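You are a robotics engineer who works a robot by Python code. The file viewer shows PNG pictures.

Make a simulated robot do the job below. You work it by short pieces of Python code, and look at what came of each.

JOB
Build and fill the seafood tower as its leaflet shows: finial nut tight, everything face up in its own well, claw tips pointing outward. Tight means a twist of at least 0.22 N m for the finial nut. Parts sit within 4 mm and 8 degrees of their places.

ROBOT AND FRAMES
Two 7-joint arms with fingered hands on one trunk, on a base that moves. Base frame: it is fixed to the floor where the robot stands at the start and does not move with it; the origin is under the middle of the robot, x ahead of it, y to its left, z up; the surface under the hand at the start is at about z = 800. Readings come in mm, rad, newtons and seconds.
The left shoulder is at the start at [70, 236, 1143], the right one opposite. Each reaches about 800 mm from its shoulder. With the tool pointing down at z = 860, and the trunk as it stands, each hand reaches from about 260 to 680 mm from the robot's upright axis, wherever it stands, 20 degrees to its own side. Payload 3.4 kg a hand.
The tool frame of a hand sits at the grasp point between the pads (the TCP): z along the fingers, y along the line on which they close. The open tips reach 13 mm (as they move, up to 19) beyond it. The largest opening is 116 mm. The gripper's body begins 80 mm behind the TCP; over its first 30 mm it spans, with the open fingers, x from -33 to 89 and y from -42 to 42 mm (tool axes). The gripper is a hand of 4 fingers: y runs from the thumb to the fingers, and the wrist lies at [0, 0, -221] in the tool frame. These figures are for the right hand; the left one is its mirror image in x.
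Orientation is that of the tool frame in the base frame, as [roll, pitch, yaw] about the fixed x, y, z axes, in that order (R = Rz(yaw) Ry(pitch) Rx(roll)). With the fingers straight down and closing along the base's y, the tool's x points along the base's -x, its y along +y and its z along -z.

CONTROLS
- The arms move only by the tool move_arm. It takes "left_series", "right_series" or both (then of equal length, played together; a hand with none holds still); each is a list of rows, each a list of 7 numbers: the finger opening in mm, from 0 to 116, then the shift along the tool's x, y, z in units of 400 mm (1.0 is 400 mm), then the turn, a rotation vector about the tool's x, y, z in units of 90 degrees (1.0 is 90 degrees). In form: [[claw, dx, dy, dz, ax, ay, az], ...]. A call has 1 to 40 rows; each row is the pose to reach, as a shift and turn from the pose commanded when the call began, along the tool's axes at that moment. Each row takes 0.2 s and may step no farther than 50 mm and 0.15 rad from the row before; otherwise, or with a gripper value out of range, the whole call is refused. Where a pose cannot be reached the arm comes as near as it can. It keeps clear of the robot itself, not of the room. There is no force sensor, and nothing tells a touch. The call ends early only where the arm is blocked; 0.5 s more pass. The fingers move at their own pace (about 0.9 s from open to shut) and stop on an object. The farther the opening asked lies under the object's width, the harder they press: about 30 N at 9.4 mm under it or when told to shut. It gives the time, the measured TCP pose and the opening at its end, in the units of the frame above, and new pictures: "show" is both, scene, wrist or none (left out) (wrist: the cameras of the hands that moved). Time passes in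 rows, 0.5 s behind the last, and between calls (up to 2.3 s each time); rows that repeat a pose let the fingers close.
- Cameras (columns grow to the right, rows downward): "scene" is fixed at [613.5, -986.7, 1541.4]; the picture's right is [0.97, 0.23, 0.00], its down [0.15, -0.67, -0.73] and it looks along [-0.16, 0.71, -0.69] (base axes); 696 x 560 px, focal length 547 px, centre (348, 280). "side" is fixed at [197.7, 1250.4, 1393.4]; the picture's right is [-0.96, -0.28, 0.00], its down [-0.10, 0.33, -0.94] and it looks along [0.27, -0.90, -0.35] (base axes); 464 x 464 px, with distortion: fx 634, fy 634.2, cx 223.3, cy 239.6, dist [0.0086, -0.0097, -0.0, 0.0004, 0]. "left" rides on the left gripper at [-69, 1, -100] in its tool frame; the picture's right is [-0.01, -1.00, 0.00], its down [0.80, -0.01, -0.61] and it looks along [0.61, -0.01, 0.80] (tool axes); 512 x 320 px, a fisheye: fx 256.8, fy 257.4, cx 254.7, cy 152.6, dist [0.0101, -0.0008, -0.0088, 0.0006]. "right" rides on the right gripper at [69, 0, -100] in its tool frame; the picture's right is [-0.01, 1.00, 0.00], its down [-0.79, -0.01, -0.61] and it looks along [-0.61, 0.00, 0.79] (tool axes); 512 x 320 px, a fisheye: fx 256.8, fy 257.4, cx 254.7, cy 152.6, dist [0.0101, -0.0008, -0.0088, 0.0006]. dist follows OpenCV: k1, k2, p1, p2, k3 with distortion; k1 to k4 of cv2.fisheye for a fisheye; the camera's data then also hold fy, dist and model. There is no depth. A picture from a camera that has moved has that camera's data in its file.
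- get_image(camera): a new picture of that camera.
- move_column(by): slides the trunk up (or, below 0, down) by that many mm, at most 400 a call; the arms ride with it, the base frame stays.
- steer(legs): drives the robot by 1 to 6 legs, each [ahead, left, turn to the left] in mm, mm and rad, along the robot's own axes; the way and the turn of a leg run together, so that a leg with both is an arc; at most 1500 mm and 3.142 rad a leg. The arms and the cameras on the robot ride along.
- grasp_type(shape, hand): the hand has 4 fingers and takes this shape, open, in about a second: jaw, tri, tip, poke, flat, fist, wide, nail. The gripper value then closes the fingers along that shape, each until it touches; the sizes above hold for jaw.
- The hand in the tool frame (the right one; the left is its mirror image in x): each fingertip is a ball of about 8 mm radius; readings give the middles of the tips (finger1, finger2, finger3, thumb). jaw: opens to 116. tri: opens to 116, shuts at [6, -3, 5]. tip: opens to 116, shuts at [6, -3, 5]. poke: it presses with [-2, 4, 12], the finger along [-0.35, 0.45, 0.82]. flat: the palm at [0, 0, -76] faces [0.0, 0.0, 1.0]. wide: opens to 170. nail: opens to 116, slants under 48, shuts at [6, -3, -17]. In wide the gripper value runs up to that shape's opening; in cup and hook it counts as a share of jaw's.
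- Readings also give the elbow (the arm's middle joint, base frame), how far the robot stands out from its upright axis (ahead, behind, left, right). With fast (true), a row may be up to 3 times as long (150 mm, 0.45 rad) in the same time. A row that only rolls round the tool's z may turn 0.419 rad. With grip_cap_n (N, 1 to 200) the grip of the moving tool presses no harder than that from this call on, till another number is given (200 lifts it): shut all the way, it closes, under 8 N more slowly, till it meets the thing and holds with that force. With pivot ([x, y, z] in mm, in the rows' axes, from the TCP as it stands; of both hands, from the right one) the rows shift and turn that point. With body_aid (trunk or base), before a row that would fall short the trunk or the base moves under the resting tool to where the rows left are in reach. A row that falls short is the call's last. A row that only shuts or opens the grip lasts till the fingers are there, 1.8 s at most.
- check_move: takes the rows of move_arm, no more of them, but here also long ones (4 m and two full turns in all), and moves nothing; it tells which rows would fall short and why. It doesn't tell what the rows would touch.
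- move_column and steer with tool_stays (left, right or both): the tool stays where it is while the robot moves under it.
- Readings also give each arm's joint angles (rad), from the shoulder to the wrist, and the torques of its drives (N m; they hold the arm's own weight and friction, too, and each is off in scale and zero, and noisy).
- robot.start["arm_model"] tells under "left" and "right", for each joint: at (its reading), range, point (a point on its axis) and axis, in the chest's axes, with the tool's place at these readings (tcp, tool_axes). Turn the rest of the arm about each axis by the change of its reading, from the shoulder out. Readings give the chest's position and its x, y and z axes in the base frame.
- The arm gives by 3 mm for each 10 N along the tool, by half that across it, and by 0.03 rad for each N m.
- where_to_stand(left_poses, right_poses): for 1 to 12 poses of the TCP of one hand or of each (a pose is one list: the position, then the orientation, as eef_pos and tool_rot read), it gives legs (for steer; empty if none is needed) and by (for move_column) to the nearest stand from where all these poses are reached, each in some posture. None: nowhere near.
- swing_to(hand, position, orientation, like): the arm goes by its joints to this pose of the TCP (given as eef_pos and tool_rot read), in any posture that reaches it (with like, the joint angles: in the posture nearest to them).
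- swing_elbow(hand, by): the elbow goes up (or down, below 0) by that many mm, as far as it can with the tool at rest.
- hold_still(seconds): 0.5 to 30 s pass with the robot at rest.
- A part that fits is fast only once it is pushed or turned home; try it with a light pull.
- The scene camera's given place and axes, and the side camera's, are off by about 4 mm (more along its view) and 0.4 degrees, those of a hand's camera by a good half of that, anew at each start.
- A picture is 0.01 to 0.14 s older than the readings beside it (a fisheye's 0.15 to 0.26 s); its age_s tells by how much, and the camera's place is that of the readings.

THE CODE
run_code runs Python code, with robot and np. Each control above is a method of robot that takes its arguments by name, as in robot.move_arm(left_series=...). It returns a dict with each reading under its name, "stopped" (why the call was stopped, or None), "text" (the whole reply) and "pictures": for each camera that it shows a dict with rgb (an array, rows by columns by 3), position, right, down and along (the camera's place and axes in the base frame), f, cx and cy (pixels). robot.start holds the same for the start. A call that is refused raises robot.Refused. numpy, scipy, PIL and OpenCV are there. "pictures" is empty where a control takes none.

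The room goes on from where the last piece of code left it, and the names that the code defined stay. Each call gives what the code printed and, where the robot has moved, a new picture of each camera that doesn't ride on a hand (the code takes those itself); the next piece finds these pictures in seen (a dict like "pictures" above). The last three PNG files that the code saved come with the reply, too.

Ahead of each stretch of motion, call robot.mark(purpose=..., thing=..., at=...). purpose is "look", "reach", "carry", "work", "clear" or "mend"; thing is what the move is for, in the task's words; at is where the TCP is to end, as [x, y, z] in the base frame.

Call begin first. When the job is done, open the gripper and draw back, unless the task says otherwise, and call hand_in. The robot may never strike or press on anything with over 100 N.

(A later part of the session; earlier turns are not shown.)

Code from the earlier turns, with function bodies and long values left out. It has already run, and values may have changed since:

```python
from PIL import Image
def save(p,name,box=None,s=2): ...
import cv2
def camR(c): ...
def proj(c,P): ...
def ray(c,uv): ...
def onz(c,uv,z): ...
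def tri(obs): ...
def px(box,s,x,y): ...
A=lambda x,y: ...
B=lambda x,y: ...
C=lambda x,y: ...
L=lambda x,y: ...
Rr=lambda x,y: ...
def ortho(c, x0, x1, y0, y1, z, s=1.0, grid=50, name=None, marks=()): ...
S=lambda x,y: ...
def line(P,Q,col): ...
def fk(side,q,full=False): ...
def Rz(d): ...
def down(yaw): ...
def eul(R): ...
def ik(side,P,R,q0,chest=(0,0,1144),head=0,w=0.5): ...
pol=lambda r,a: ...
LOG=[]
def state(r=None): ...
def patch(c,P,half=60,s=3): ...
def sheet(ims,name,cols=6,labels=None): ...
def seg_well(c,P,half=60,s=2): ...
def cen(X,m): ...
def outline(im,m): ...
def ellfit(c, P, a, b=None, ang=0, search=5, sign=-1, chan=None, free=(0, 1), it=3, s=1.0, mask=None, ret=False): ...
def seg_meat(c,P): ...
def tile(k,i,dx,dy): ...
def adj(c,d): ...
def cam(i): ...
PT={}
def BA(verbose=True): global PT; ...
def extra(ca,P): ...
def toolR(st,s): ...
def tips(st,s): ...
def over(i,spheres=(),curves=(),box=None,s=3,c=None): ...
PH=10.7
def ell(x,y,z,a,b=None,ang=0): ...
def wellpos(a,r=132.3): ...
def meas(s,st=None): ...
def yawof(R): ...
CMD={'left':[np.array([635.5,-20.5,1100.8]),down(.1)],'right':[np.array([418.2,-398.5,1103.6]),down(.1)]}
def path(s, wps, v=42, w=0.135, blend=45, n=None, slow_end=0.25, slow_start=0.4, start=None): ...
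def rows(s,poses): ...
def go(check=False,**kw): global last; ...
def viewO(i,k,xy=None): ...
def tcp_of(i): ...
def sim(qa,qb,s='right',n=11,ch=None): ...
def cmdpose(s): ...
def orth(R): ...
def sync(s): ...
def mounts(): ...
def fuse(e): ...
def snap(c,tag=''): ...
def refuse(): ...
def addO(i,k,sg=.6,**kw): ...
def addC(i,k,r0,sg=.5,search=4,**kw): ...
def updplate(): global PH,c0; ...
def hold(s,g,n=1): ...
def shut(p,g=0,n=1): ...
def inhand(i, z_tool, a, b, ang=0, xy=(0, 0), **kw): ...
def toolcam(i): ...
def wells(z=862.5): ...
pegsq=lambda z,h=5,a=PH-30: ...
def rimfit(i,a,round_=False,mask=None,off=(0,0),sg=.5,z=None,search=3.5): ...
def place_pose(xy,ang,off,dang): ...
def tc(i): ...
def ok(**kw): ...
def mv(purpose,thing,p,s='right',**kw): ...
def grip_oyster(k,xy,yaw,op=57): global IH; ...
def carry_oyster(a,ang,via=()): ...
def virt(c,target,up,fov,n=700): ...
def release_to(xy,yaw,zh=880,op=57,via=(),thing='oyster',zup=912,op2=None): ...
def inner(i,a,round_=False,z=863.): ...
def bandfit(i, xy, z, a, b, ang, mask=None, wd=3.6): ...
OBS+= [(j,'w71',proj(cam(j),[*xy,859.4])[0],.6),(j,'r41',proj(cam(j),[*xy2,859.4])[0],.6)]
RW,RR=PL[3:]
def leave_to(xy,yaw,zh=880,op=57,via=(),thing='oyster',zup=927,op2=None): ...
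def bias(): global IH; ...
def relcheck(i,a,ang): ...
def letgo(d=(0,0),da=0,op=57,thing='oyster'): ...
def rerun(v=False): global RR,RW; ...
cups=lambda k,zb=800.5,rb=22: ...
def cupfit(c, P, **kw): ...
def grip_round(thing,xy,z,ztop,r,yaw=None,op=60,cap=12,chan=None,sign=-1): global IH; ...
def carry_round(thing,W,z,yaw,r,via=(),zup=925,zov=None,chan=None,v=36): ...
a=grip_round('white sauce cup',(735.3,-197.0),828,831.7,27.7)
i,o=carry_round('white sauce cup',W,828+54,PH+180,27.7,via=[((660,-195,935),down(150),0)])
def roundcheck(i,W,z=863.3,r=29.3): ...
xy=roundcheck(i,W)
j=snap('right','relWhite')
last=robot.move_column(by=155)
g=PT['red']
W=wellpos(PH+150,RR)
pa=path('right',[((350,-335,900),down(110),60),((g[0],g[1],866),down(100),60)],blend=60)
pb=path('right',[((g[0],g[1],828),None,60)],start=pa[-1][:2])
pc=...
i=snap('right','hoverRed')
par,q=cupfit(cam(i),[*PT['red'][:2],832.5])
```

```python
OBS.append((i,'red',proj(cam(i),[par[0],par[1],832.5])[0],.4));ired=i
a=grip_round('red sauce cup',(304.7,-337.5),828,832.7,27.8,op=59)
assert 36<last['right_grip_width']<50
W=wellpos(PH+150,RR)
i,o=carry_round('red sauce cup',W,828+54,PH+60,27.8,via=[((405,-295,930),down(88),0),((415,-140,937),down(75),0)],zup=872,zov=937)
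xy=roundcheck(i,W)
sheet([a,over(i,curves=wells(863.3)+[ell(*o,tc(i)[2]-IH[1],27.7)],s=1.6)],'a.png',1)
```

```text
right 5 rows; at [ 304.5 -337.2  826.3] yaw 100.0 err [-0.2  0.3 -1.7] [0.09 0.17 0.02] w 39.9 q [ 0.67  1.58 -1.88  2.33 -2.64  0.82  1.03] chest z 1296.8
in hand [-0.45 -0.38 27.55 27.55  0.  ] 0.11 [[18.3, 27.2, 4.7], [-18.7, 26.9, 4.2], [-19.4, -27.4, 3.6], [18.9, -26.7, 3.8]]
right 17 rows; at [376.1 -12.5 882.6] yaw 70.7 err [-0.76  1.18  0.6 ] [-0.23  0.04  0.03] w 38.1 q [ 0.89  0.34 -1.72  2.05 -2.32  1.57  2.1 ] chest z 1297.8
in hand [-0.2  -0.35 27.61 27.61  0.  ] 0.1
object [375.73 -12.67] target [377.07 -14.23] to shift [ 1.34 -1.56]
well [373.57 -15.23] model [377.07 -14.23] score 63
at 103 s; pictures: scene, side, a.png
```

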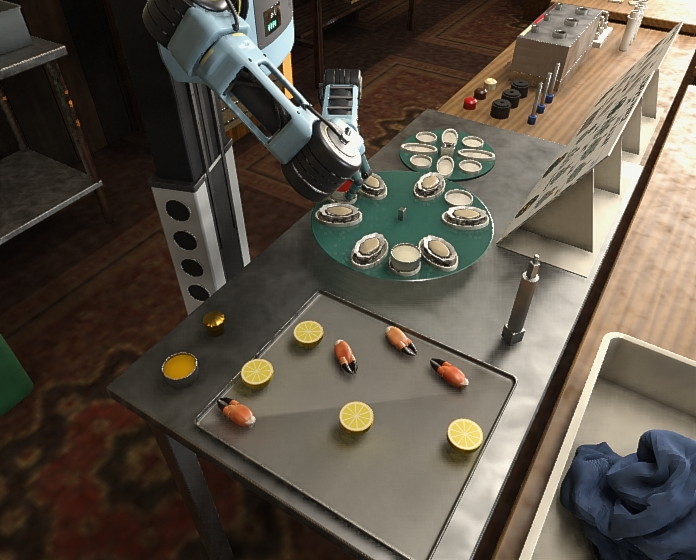

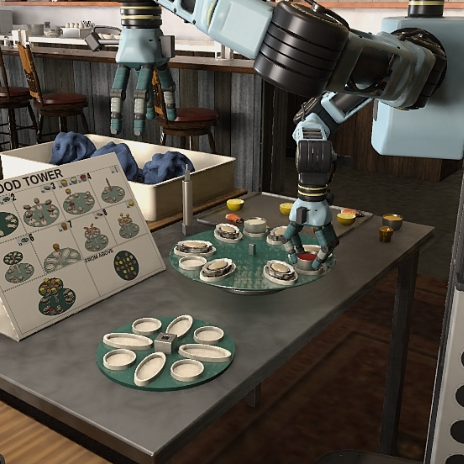

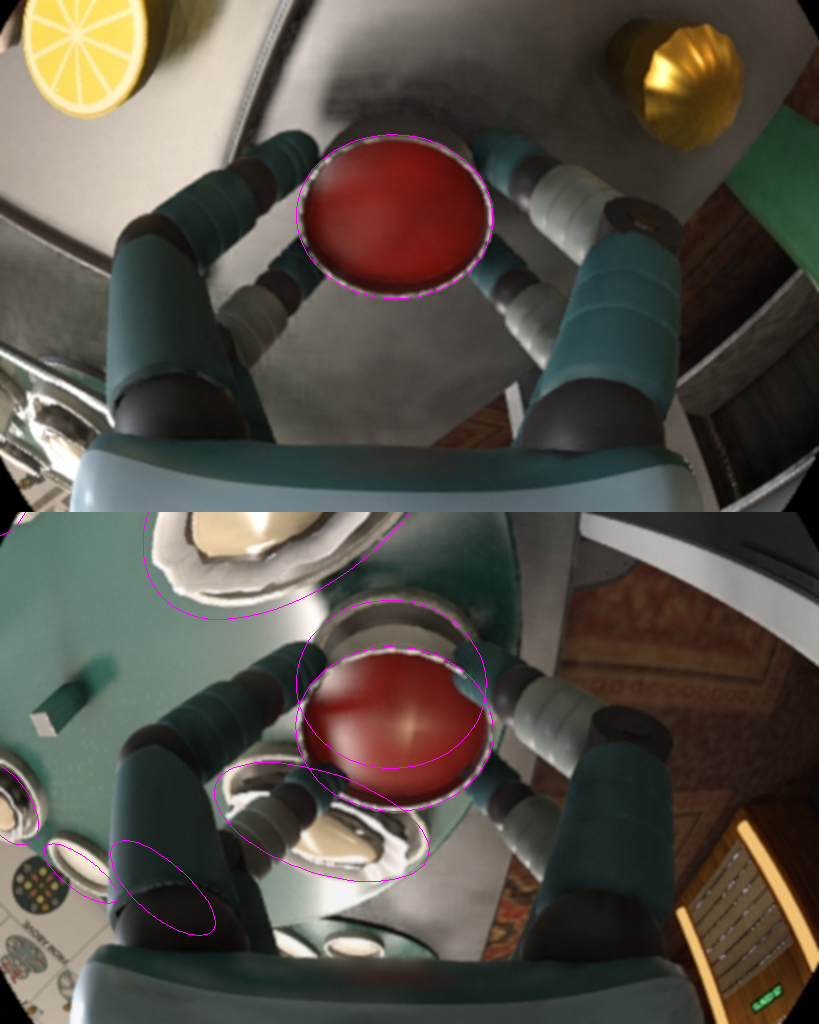

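```python
print(last['right_fingertips'],last['right_joint torques'])
j=snap('right','red2')
sheet([over(j,box=(150,30,350,220),s=4),over(j,curves=[ell(*W,863.3,29.3),ell(*o,tc(i)[2]-IH[1],27.7),pegsq(PT['pegtop'][2],6)]+wells(863.3),box=(150,30,350,220),s=4)],'a.png',2)
k=snap('side');sheet([over(k,box=(275,215,355,290),s=9),over(k,curves=[ell(*W,863.3,31),ell(*W,886.7,27.8)],box=(275,215,355,290),s=9)],'b.png',2)
Image.fromarray(over(j,curves=[pegsq(PT['pegtop'][2],6)]+wells(863.3),s=2.6)).save('c.png')
```

```text
[[19.3, 22.3, 4.2], [-19.3, 25.8, 3.8], [-19.4, -21.9, 3.0], [19.0, -25.6, 3.7]] [6.97, -0.64, 4.26, 3.35, -0.05, -0.08, 0.02]
at 103 s; pictures: a.png, b.png, c.png
```

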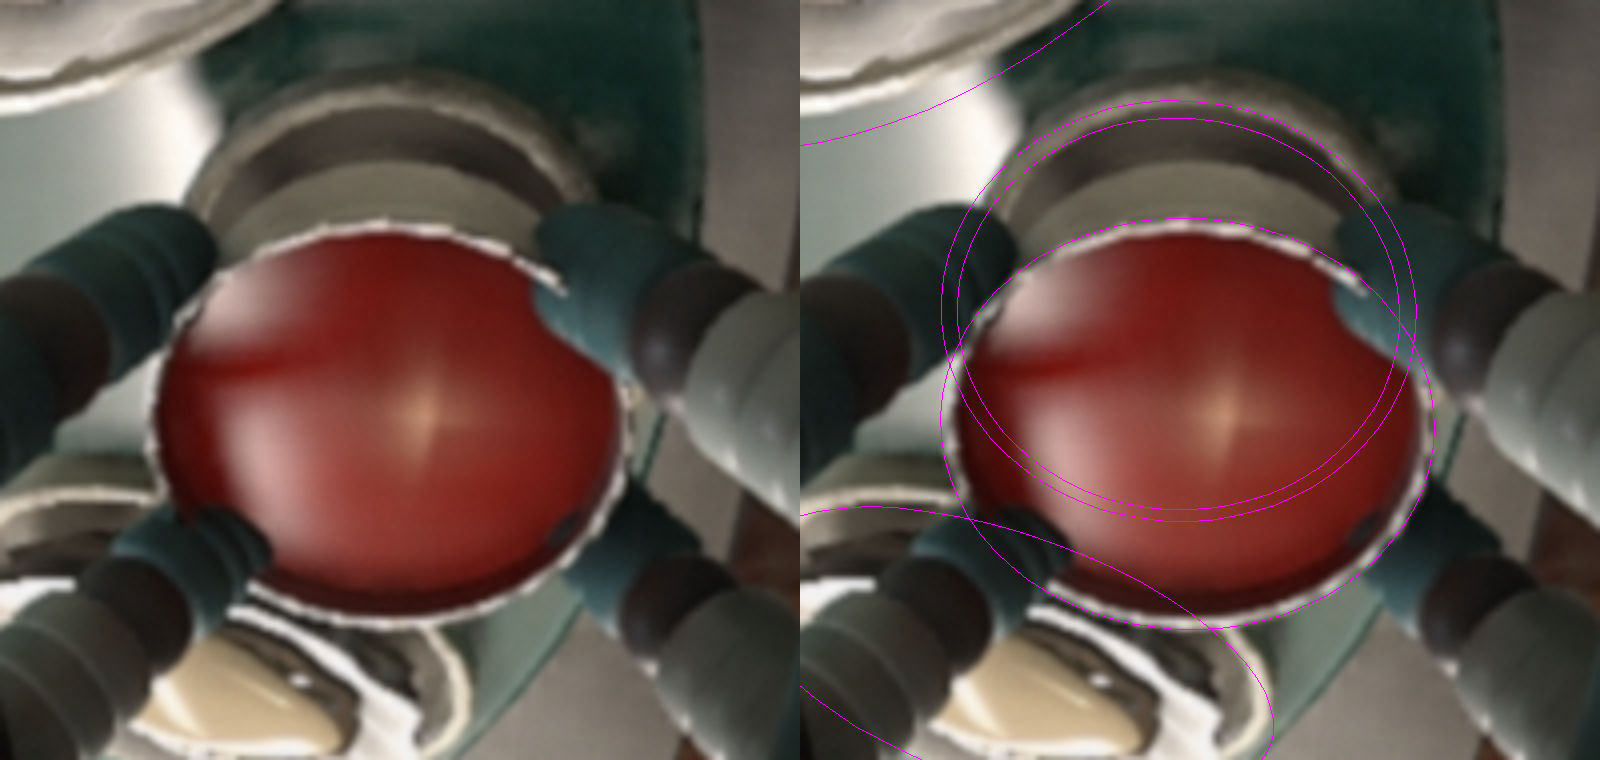

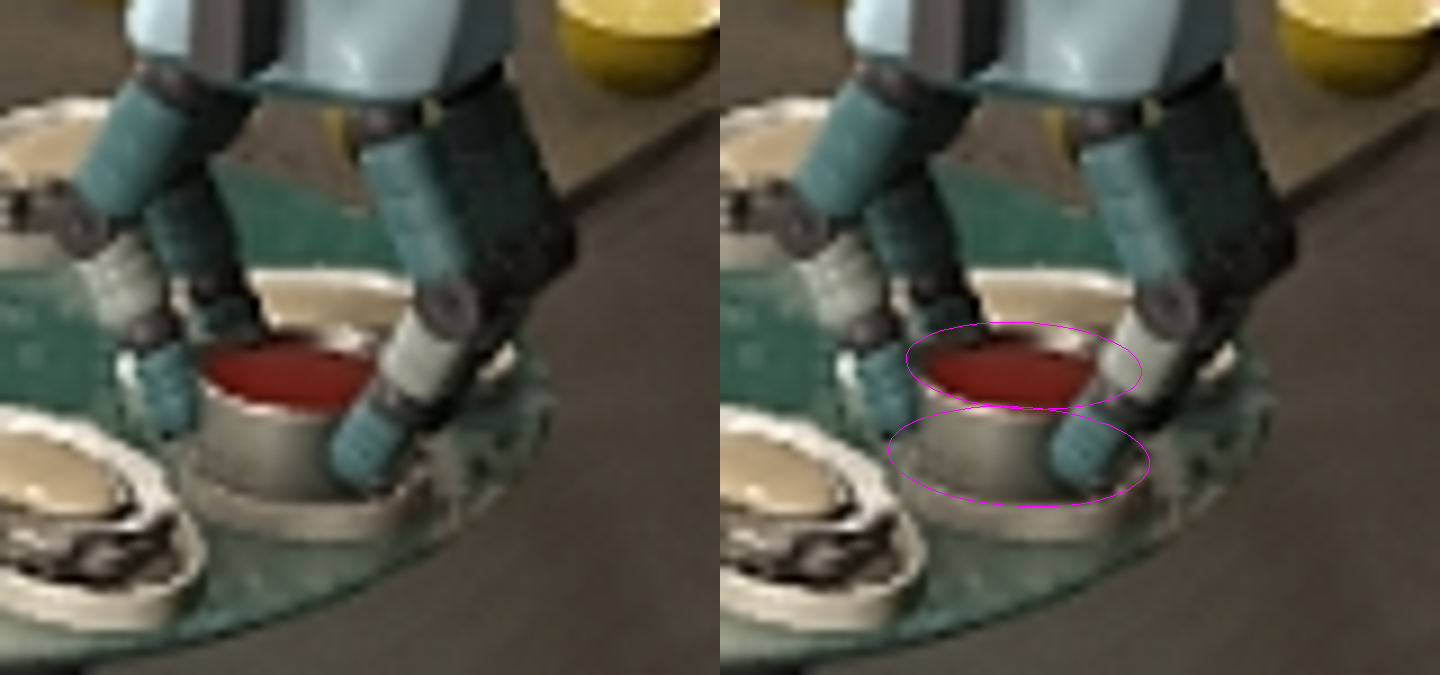

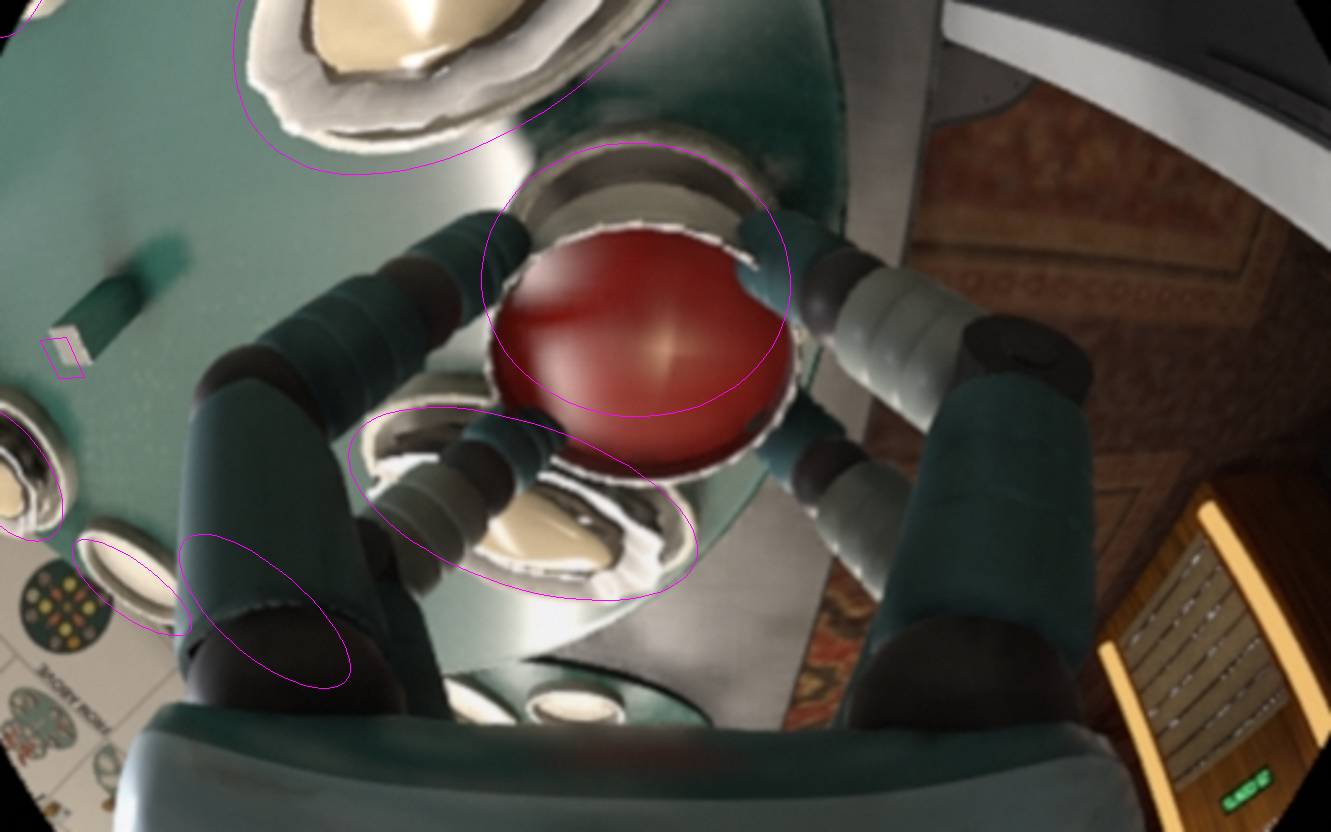

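```python
ks=snap('scene')
def shift(i0,i1,box):
    a=LOG[i0]['p']['rgb'].astype(np.float32).mean(2)[box[1]:box[3],box[0]:box[2]];b=LOG[i1]['p']['rgb'].astype(np.float32).mean(2)[box[1]:box[3],box[0]:box[2]]
    M=np.eye(2,3,dtype=np.float32)
    try:
        cc,M=cv2.findTransformECC(a,b,M,cv2.MOTION_TRANSLATION,(3,100,1e-5),None,3);return M[:,2].round(2),round(cc,3)
    except Exception as e:return 'fail'
print('scene peg',shift(0,ks,(392,202,412,226)),'r41',shift(0,ks,(443,190,478,206)),'small',shift(0,ks,(410,128,495,170)))
print('side peg',shift(1,k,(243,240,260,259)),'r41',shift(1,k,(174,258,200,272)),'small',shift(1,k,(100,320,230,390)))
print(LOG[j]['raw']['position'],LOG[j]['p']['position'],LOG[j]['tcp'][0],CMD['right'][0],last['right_eef_pos'],last['right_tool_rot'])
P,R=fk('right',np.array(last['right_joint angles']));print(P+last['chest position'],last['chest axes'])
```

```text
scene peg (array([-0.09,  0.05], dtype=float32), 0.982) r41 (array([-0.02, -0.  ], dtype=float32), 0.999) small (array([-0., -0.], dtype=float32), 1.0)
side peg (array([-0.05, -0.3 ], dtype=float32), 0.931) r41 (array([-0.11, -0.02], dtype=float32), 0.994) small (array([ 0.02, -0.01], dtype=float32), 0.999)
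[351.2 -76.2 983.1] [352.52 -76.99 982.92] [375.47 -12.37 882.52] [376.86 -13.68 882.  ] [376.1, -12.5, 882.6] [-3.141, -0.004, -1.907]
[377.18  -9.7  882.89] [[1.0, 0.0026, -0.0021], [-0.0026, 1.0, -0.0011], [0.0021, 0.0011, 1.0]]
at 103 s; pictures: none, as the robot has not moved
```

```python
OBS+=[(j,'pegtop',px((0,0),2.6,70,345),.4),(j,'r161',proj(cam(j),[375.0,-16.2,859.7])[0],.6)]
p0=CMD['right'][0]+[-.9,-3.0,-.3];R=CMD['right'][1]
mv('carry','red sauce cup',[(p0,R,0),(p0,R,56)])
j=snap('right','relRed');par,q=cupfit(cam(j),[375,-15.5,886.7]);print(par,q);xy=roundcheck(j,np.array([375.5,-15.5]))
sheet([over(j,box=(150,30,350,220),s=4),over(j,curves=[ell(*xy,863.3,29.3),ell(*par[:2],886.7,27.7),ell(*par[:2],855.5,22)],box=(150,30,350,220),s=4)],'a.png',2)
```

```text
right 2 rows; at [375.5 -15.4 880.6] yaw 70.7 err [-0.46  1.28 -1.1 ] [-0.12  0.01  0.03] w 56.2 q [ 0.88  0.35 -1.72  2.06 -2.32  1.56  2.1 ] chest z 1297.7
[376.25 -13.93  28.23  28.23   0.  ] 0.10550162176025411
well [376.  -14.5] model [375.5 -15.5] score 67
at 105 s; pictures: scene, side, a.png
```

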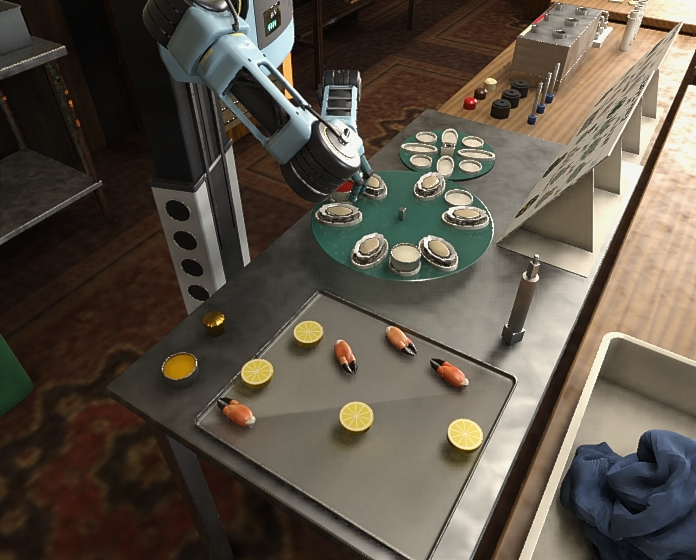

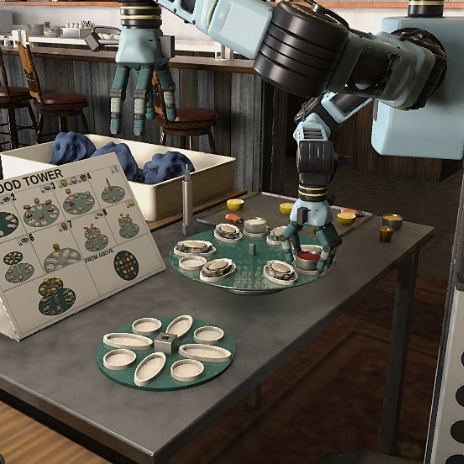

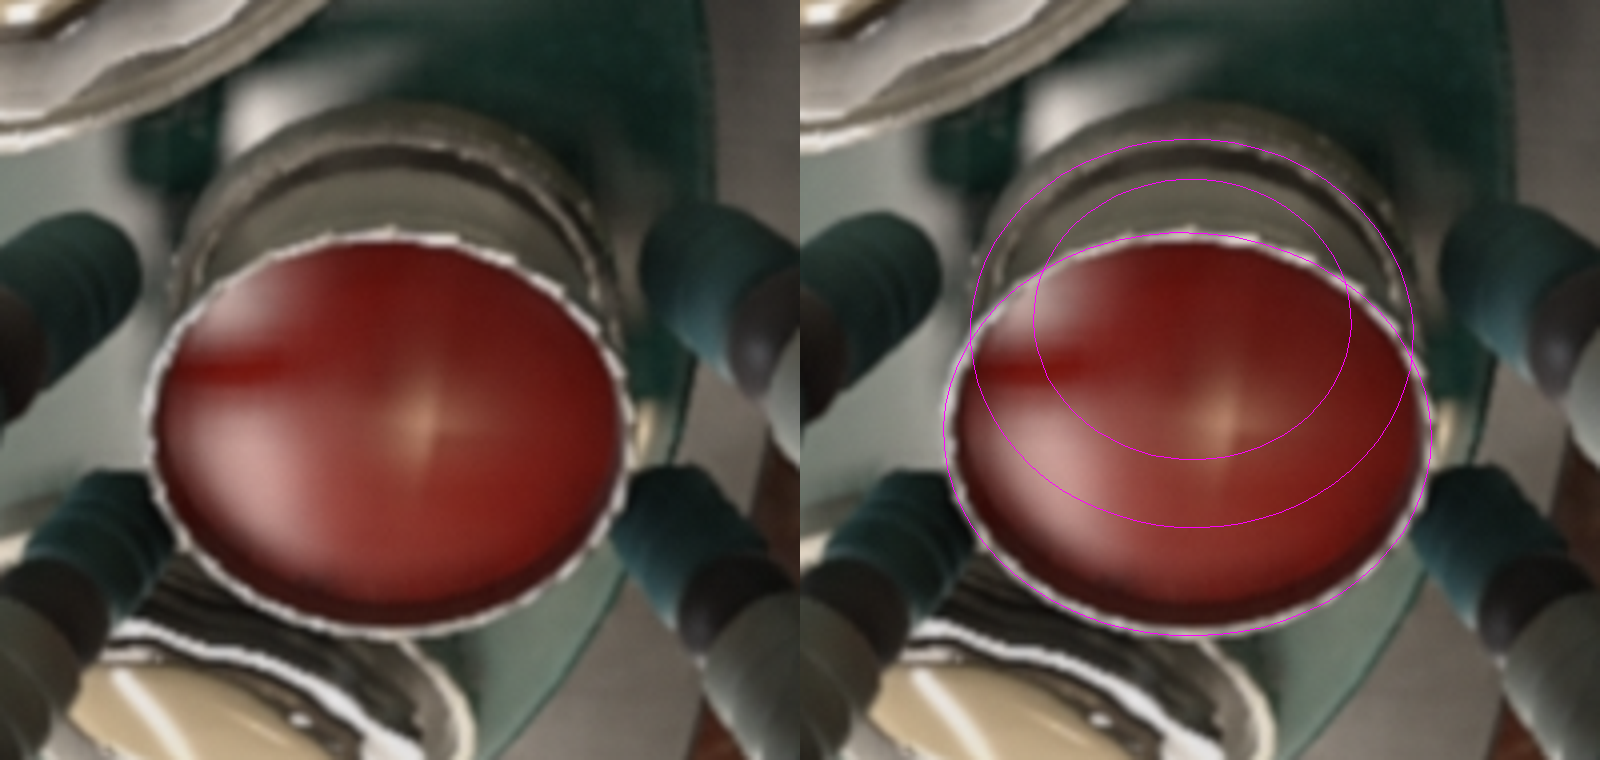

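```python
OBS.append((j,'r161',proj(cam(j),[*xy,859.7])[0],.6))
g=PT['yel'];p0=CMD['right'][0]
p=path('right',[((p0[0],p0[1],930),None,56),((435,-200,925),down(90),58),((385,-420,905),down(115),60),((g[0],g[1],905),down(130.7),60),((g[0],g[1],872),None,60)],blend=70)
# keep the first corner tight so that the fingers clear the cup
p=path('right',[((p0[0],p0[1],905),None,56),((p0[0]+3,p0[1]-8,928),None,56),((435,-200,928),down(90),58),((385,-420,905),down(115),60),((g[0]+8,g[1]+4,900),down(130.7),60),((g[0],g[1],872),None,60)],blend=70)
mv('reach','yellow sauce cup',p)
i=snap('right','hoverYel');par,q=cupfit(cam(i),[*PT['yel'][:2],832.2]);print(par,q,PT['yel'],last['right_elbow'])
Image.fromarray(over(i,curves=cups('yel'),s=2.5)).save('a.png');iyel=i
```

```text
right 18 rows; at [ 219.4 -504.6  872.7] yaw 130.7 err [0.15 1.56 0.7 ] [-0.05  0.23  0.03] w 59.0 q [ 0.8   2.13 -2.07  2.13 -1.98  0.39 -0.55] chest z 1301.7
[ 218.35 -505.34   28.01   28.01    0.  ] 0.10455690853750108 [ 219.25 -506.16  832.16] [111.6, -495.6, 1379.5]
at 110 s; pictures: scene, side, a.png
```

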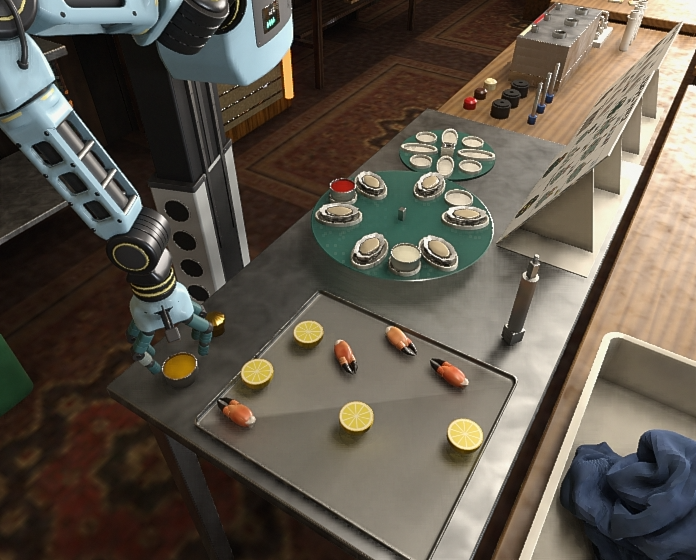

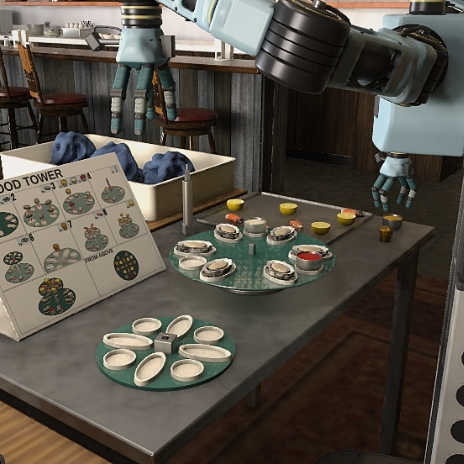

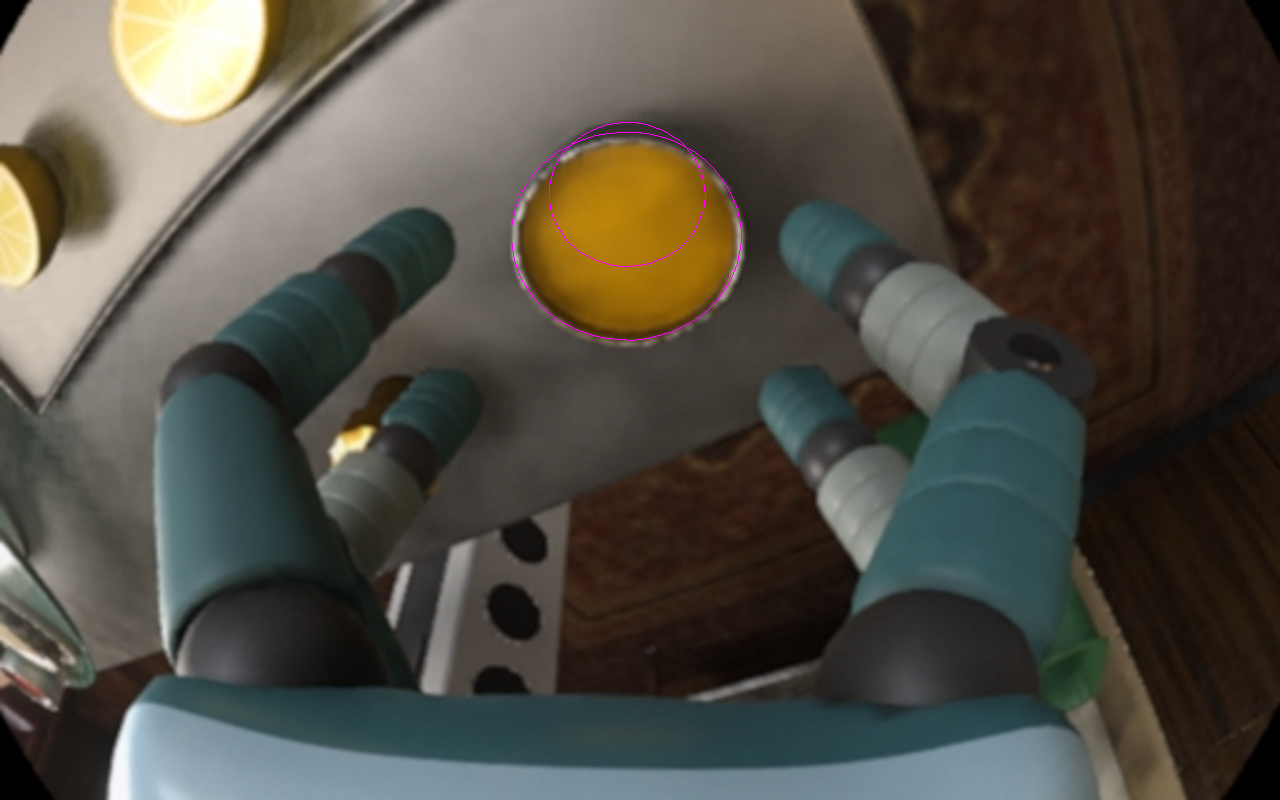

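```python
OBS.append((i,'yel',proj(cam(i),[par[0],par[1],832.2])[0],.4))
a=grip_round('yellow sauce cup',(218.4,-506.0),828,832.2,27.8,op=59,cap=10)
assert 36<last['right_grip_width']<50
W=wellpos(PH+30,RR)+[0,-.8]
i,o=carry_round('yellow sauce cup',W,828+54,PH+120,27.8,via=[((410,-370,930),None,0)],zup=890,zov=940)
xy=roundcheck(i,W);print(last['right_fingertips'])
sheet([a,over(i,curves=wells(863.3)+[ell(*o,tc(i)[2]-IH[1],27.7),pegsq(PT['pegtop'][2],6)],s=1.6)],'a.png',1)
sheet([over(i,box=(150,30,350,220),s=4),over(i,curves=[ell(*xy,863.3,29.3),ell(*o,tc(i)[2]-IH[1],27.7)],box=(150,30,350,220),s=4)],'b.png',2)
```

```text
right 5 rows; at [ 219.6 -507.   827.6] yaw 130.7 err [ 1.2 -1.  -0.4] [-0.01  0.19  0.03] w 38.0 q [ 0.91  1.97 -2.23  2.   -2.14  0.33 -0.37] chest z 1301.6
in hand [ 0.31  0.07 27.81 27.81  0.  ] 0.1 [[19.3, 27.6, 3.0], [-18.4, 27.2, 6.4], [-18.8, -26.8, 4.8], [18.9, -27.3, 4.7]]
right 26 rows; at [626.2  33.6 881.7] yaw 130.7 err [ 1.56  2.04 -0.3 ] [-0.1   0.11  0.01] w 38.0 q [ 1.13 -0.04 -1.57  0.96 -1.95  1.34  0.35] chest z 1300.6
in hand [ 0.92 -0.25 27.96 27.96  0.  ] 0.2
object [625.4   33.83] target [624.38  31.75] to shift [-1.01 -2.08]
well [624.88  31.75] model [624.38  31.75] score 78
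[[19.3, 27.6, 3.0], [-19.5, 26.1, 4.2], [-18.9, -26.2, 3.6], [18.8, -25.7, 3.6]]
at 118 s; pictures: scene, side, a.png, b.png
```

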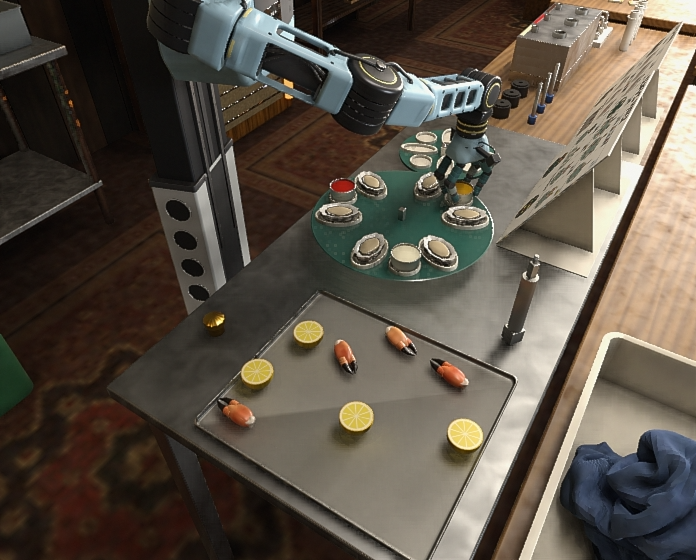

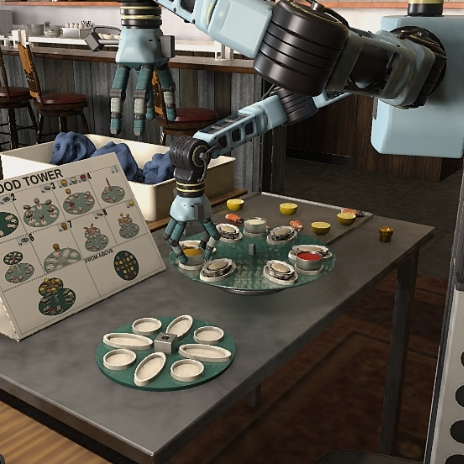

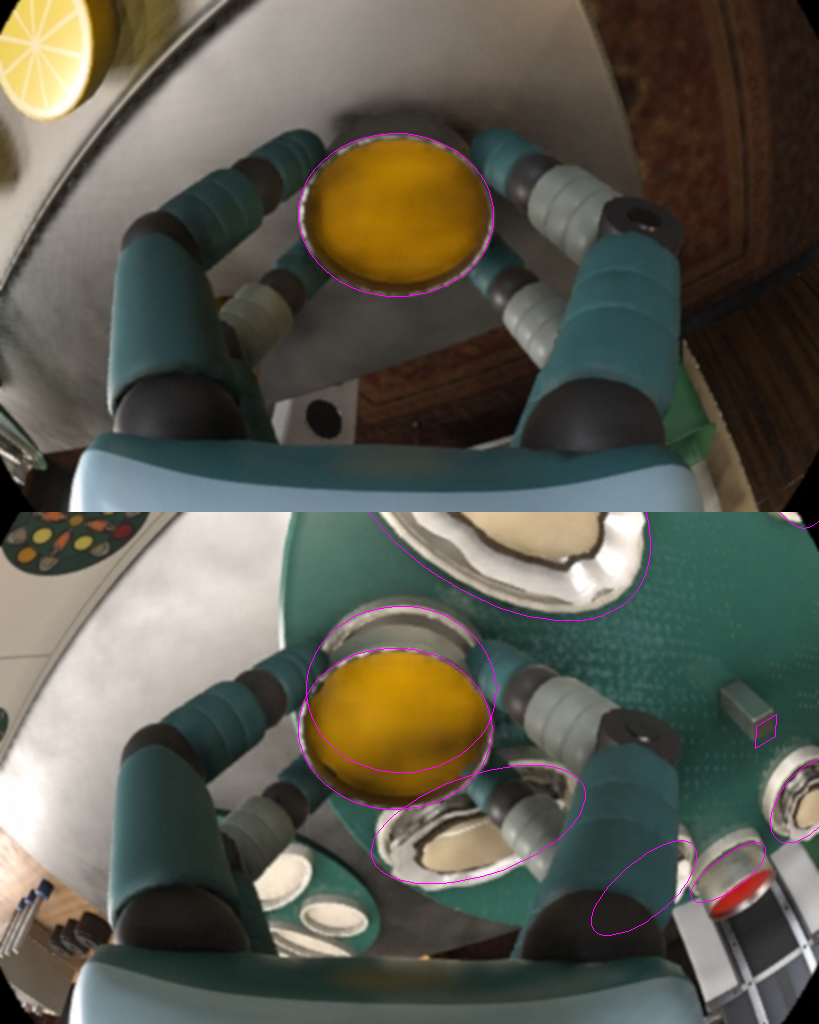

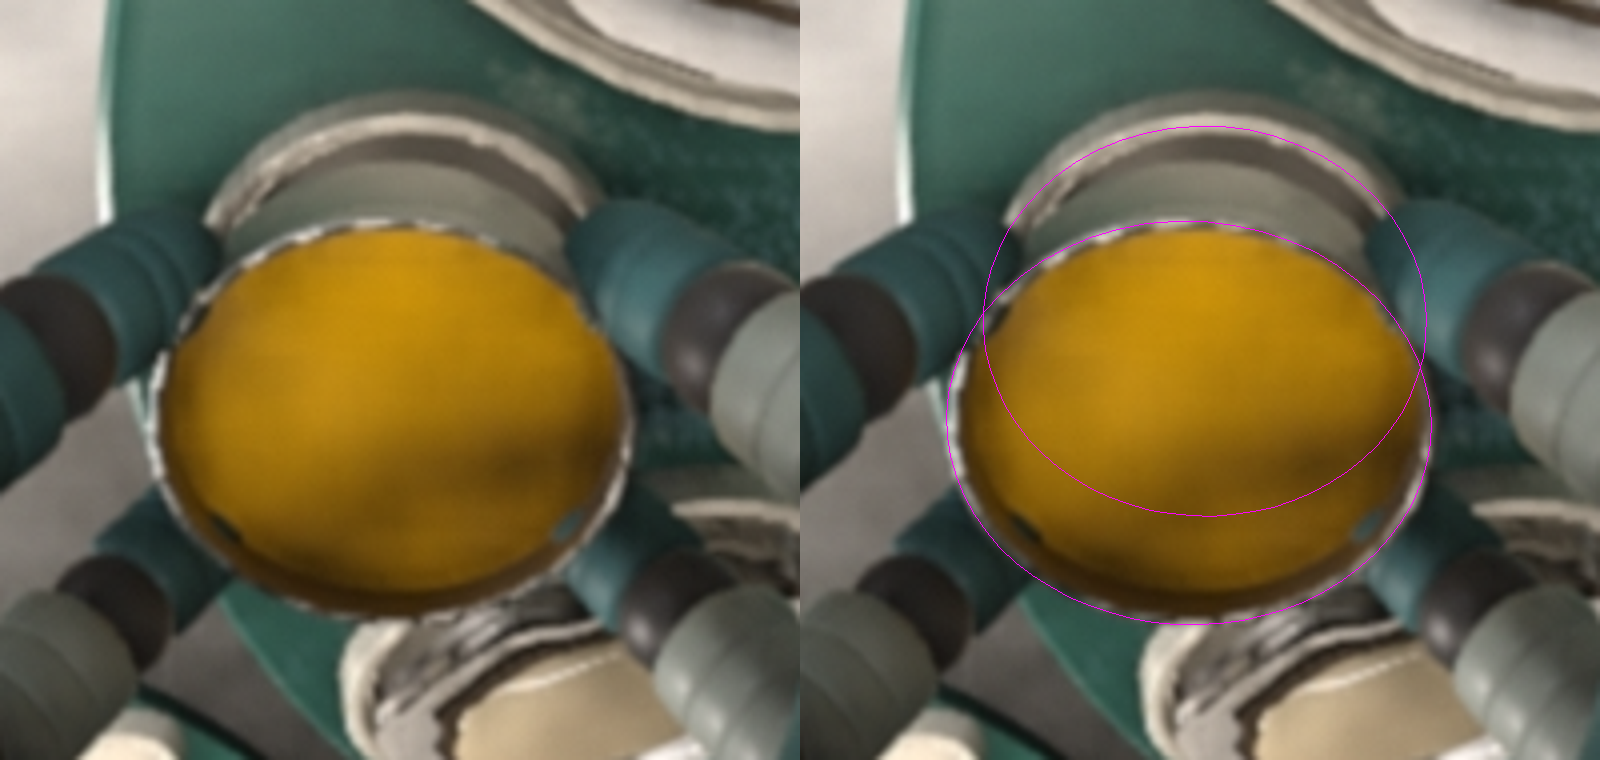

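```python
OBS+=[(i,'r41',proj(cam(i),[*xy,859.7])[0],.6),(i,'pegtop',px((0,0),1.6,764,727-512),.6)]
letgo((-.8,-2.0),0,op=56,thing='yellow sauce cup')
j=snap('right','relYel');par,q=cupfit(cam(j),[624.5,32,886.5]);print(par,q);xy=roundcheck(j,np.array([624.4,32]))
OBS+=[(j,'r41',proj(cam(j),[*xy,859.7])[0],.6)]
rerun()
def avg(camname,n=6):
    i=snap(camname);ims=[LOG[i]['p']['rgb'].astype(float)]+[robot.get_image(camera=camname)['pictures'][camname]['rgb'].astype(float) for k in range(n-1)]
    LOG[i]['p']['rgb']=np.mean(ims,0).round().astype(np.uint8);return i
isc=avg('scene');isd=avg('side')
def box3(x,y,z0,z1,h,a):
    q=np.array([[h,h,0],[h,-h,0],[-h,-h,0],[-h,h,0],[h,h,0]])@Rz(a).T+[x,y,0]
    return [q+[0,0,z0],q+[0,0,z1]]+[[p+[0,0,z0],p+[0,0,z1]] for p in q[:4]]
def postm(x,y,a,z=801.3):
    return box3(x,y,z,z+25,13,a)+[ell(x,y,z+149,13)]+box3(x,y,z+149,z+176,6,a)+[ell(x,y,z+190,4)]
x,y=PT['posttop'][:2];print(PT['posttop'])
m=postm(x,y,45)
sheet([over(isc,box=(492,248,552,352),s=10),over(isc,curves=m,box=(492,248,552,352),s=10)],'a.png',2)
sheet([over(isd,box=(172,158,202,240),s=12),over(isd,curves=m,box=(172,158,202,240),s=12),over(5,box=(285,175,325,272),s=10),over(5,curves=m,box=(285,175,325,272),s=10)],'b.png',4)
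sheet([over(6,box=(220,235,270,285),s=10),over(6,curves=m,box=(220,235,270,285),s=10),over(12,box=(0,55,50,105),s=10),over(12,curves=m,box=(0,55,50,105),s=10)],'c.png',2)
```

```text
right 2 rows; at [623.4  29.7 881.5] yaw 130.6 err [-0.44  0.14 -0.5 ] [-0.07 -0.01 -0.1 ] w 55.8 q [ 1.13 -0.02 -1.57  1.   -1.96  1.34  0.36] chest z 1300.5
[624.16  31.37  28.16  28.16   0.  ] 0.12592637177813926
well [624.9   31.25] model [624.4  32. ] score 76
plate [513.94 -62.67  10.73 131.85 145.71] 0.8328129242100744
{'scene': array([ 0.06, -2.96, -0.38, -0.55,  0.95, -2.65]), 'side': array([ 1.59,  1.34,  2.76,  3.41, -1.32,  4.91]), 'left': array([ 3.68, -0.79,  0.93,  3.05, -1.42,  0.21]), 'right': array([ 3.39,  2.17,  2.15, -0.2 , -3.42,  0.57])} [513.94 -62.64 878.96]
[ 751.2  -293.63  991.59]
at 121 s; pictures: scene, side, a.png, b.png, c.png
```

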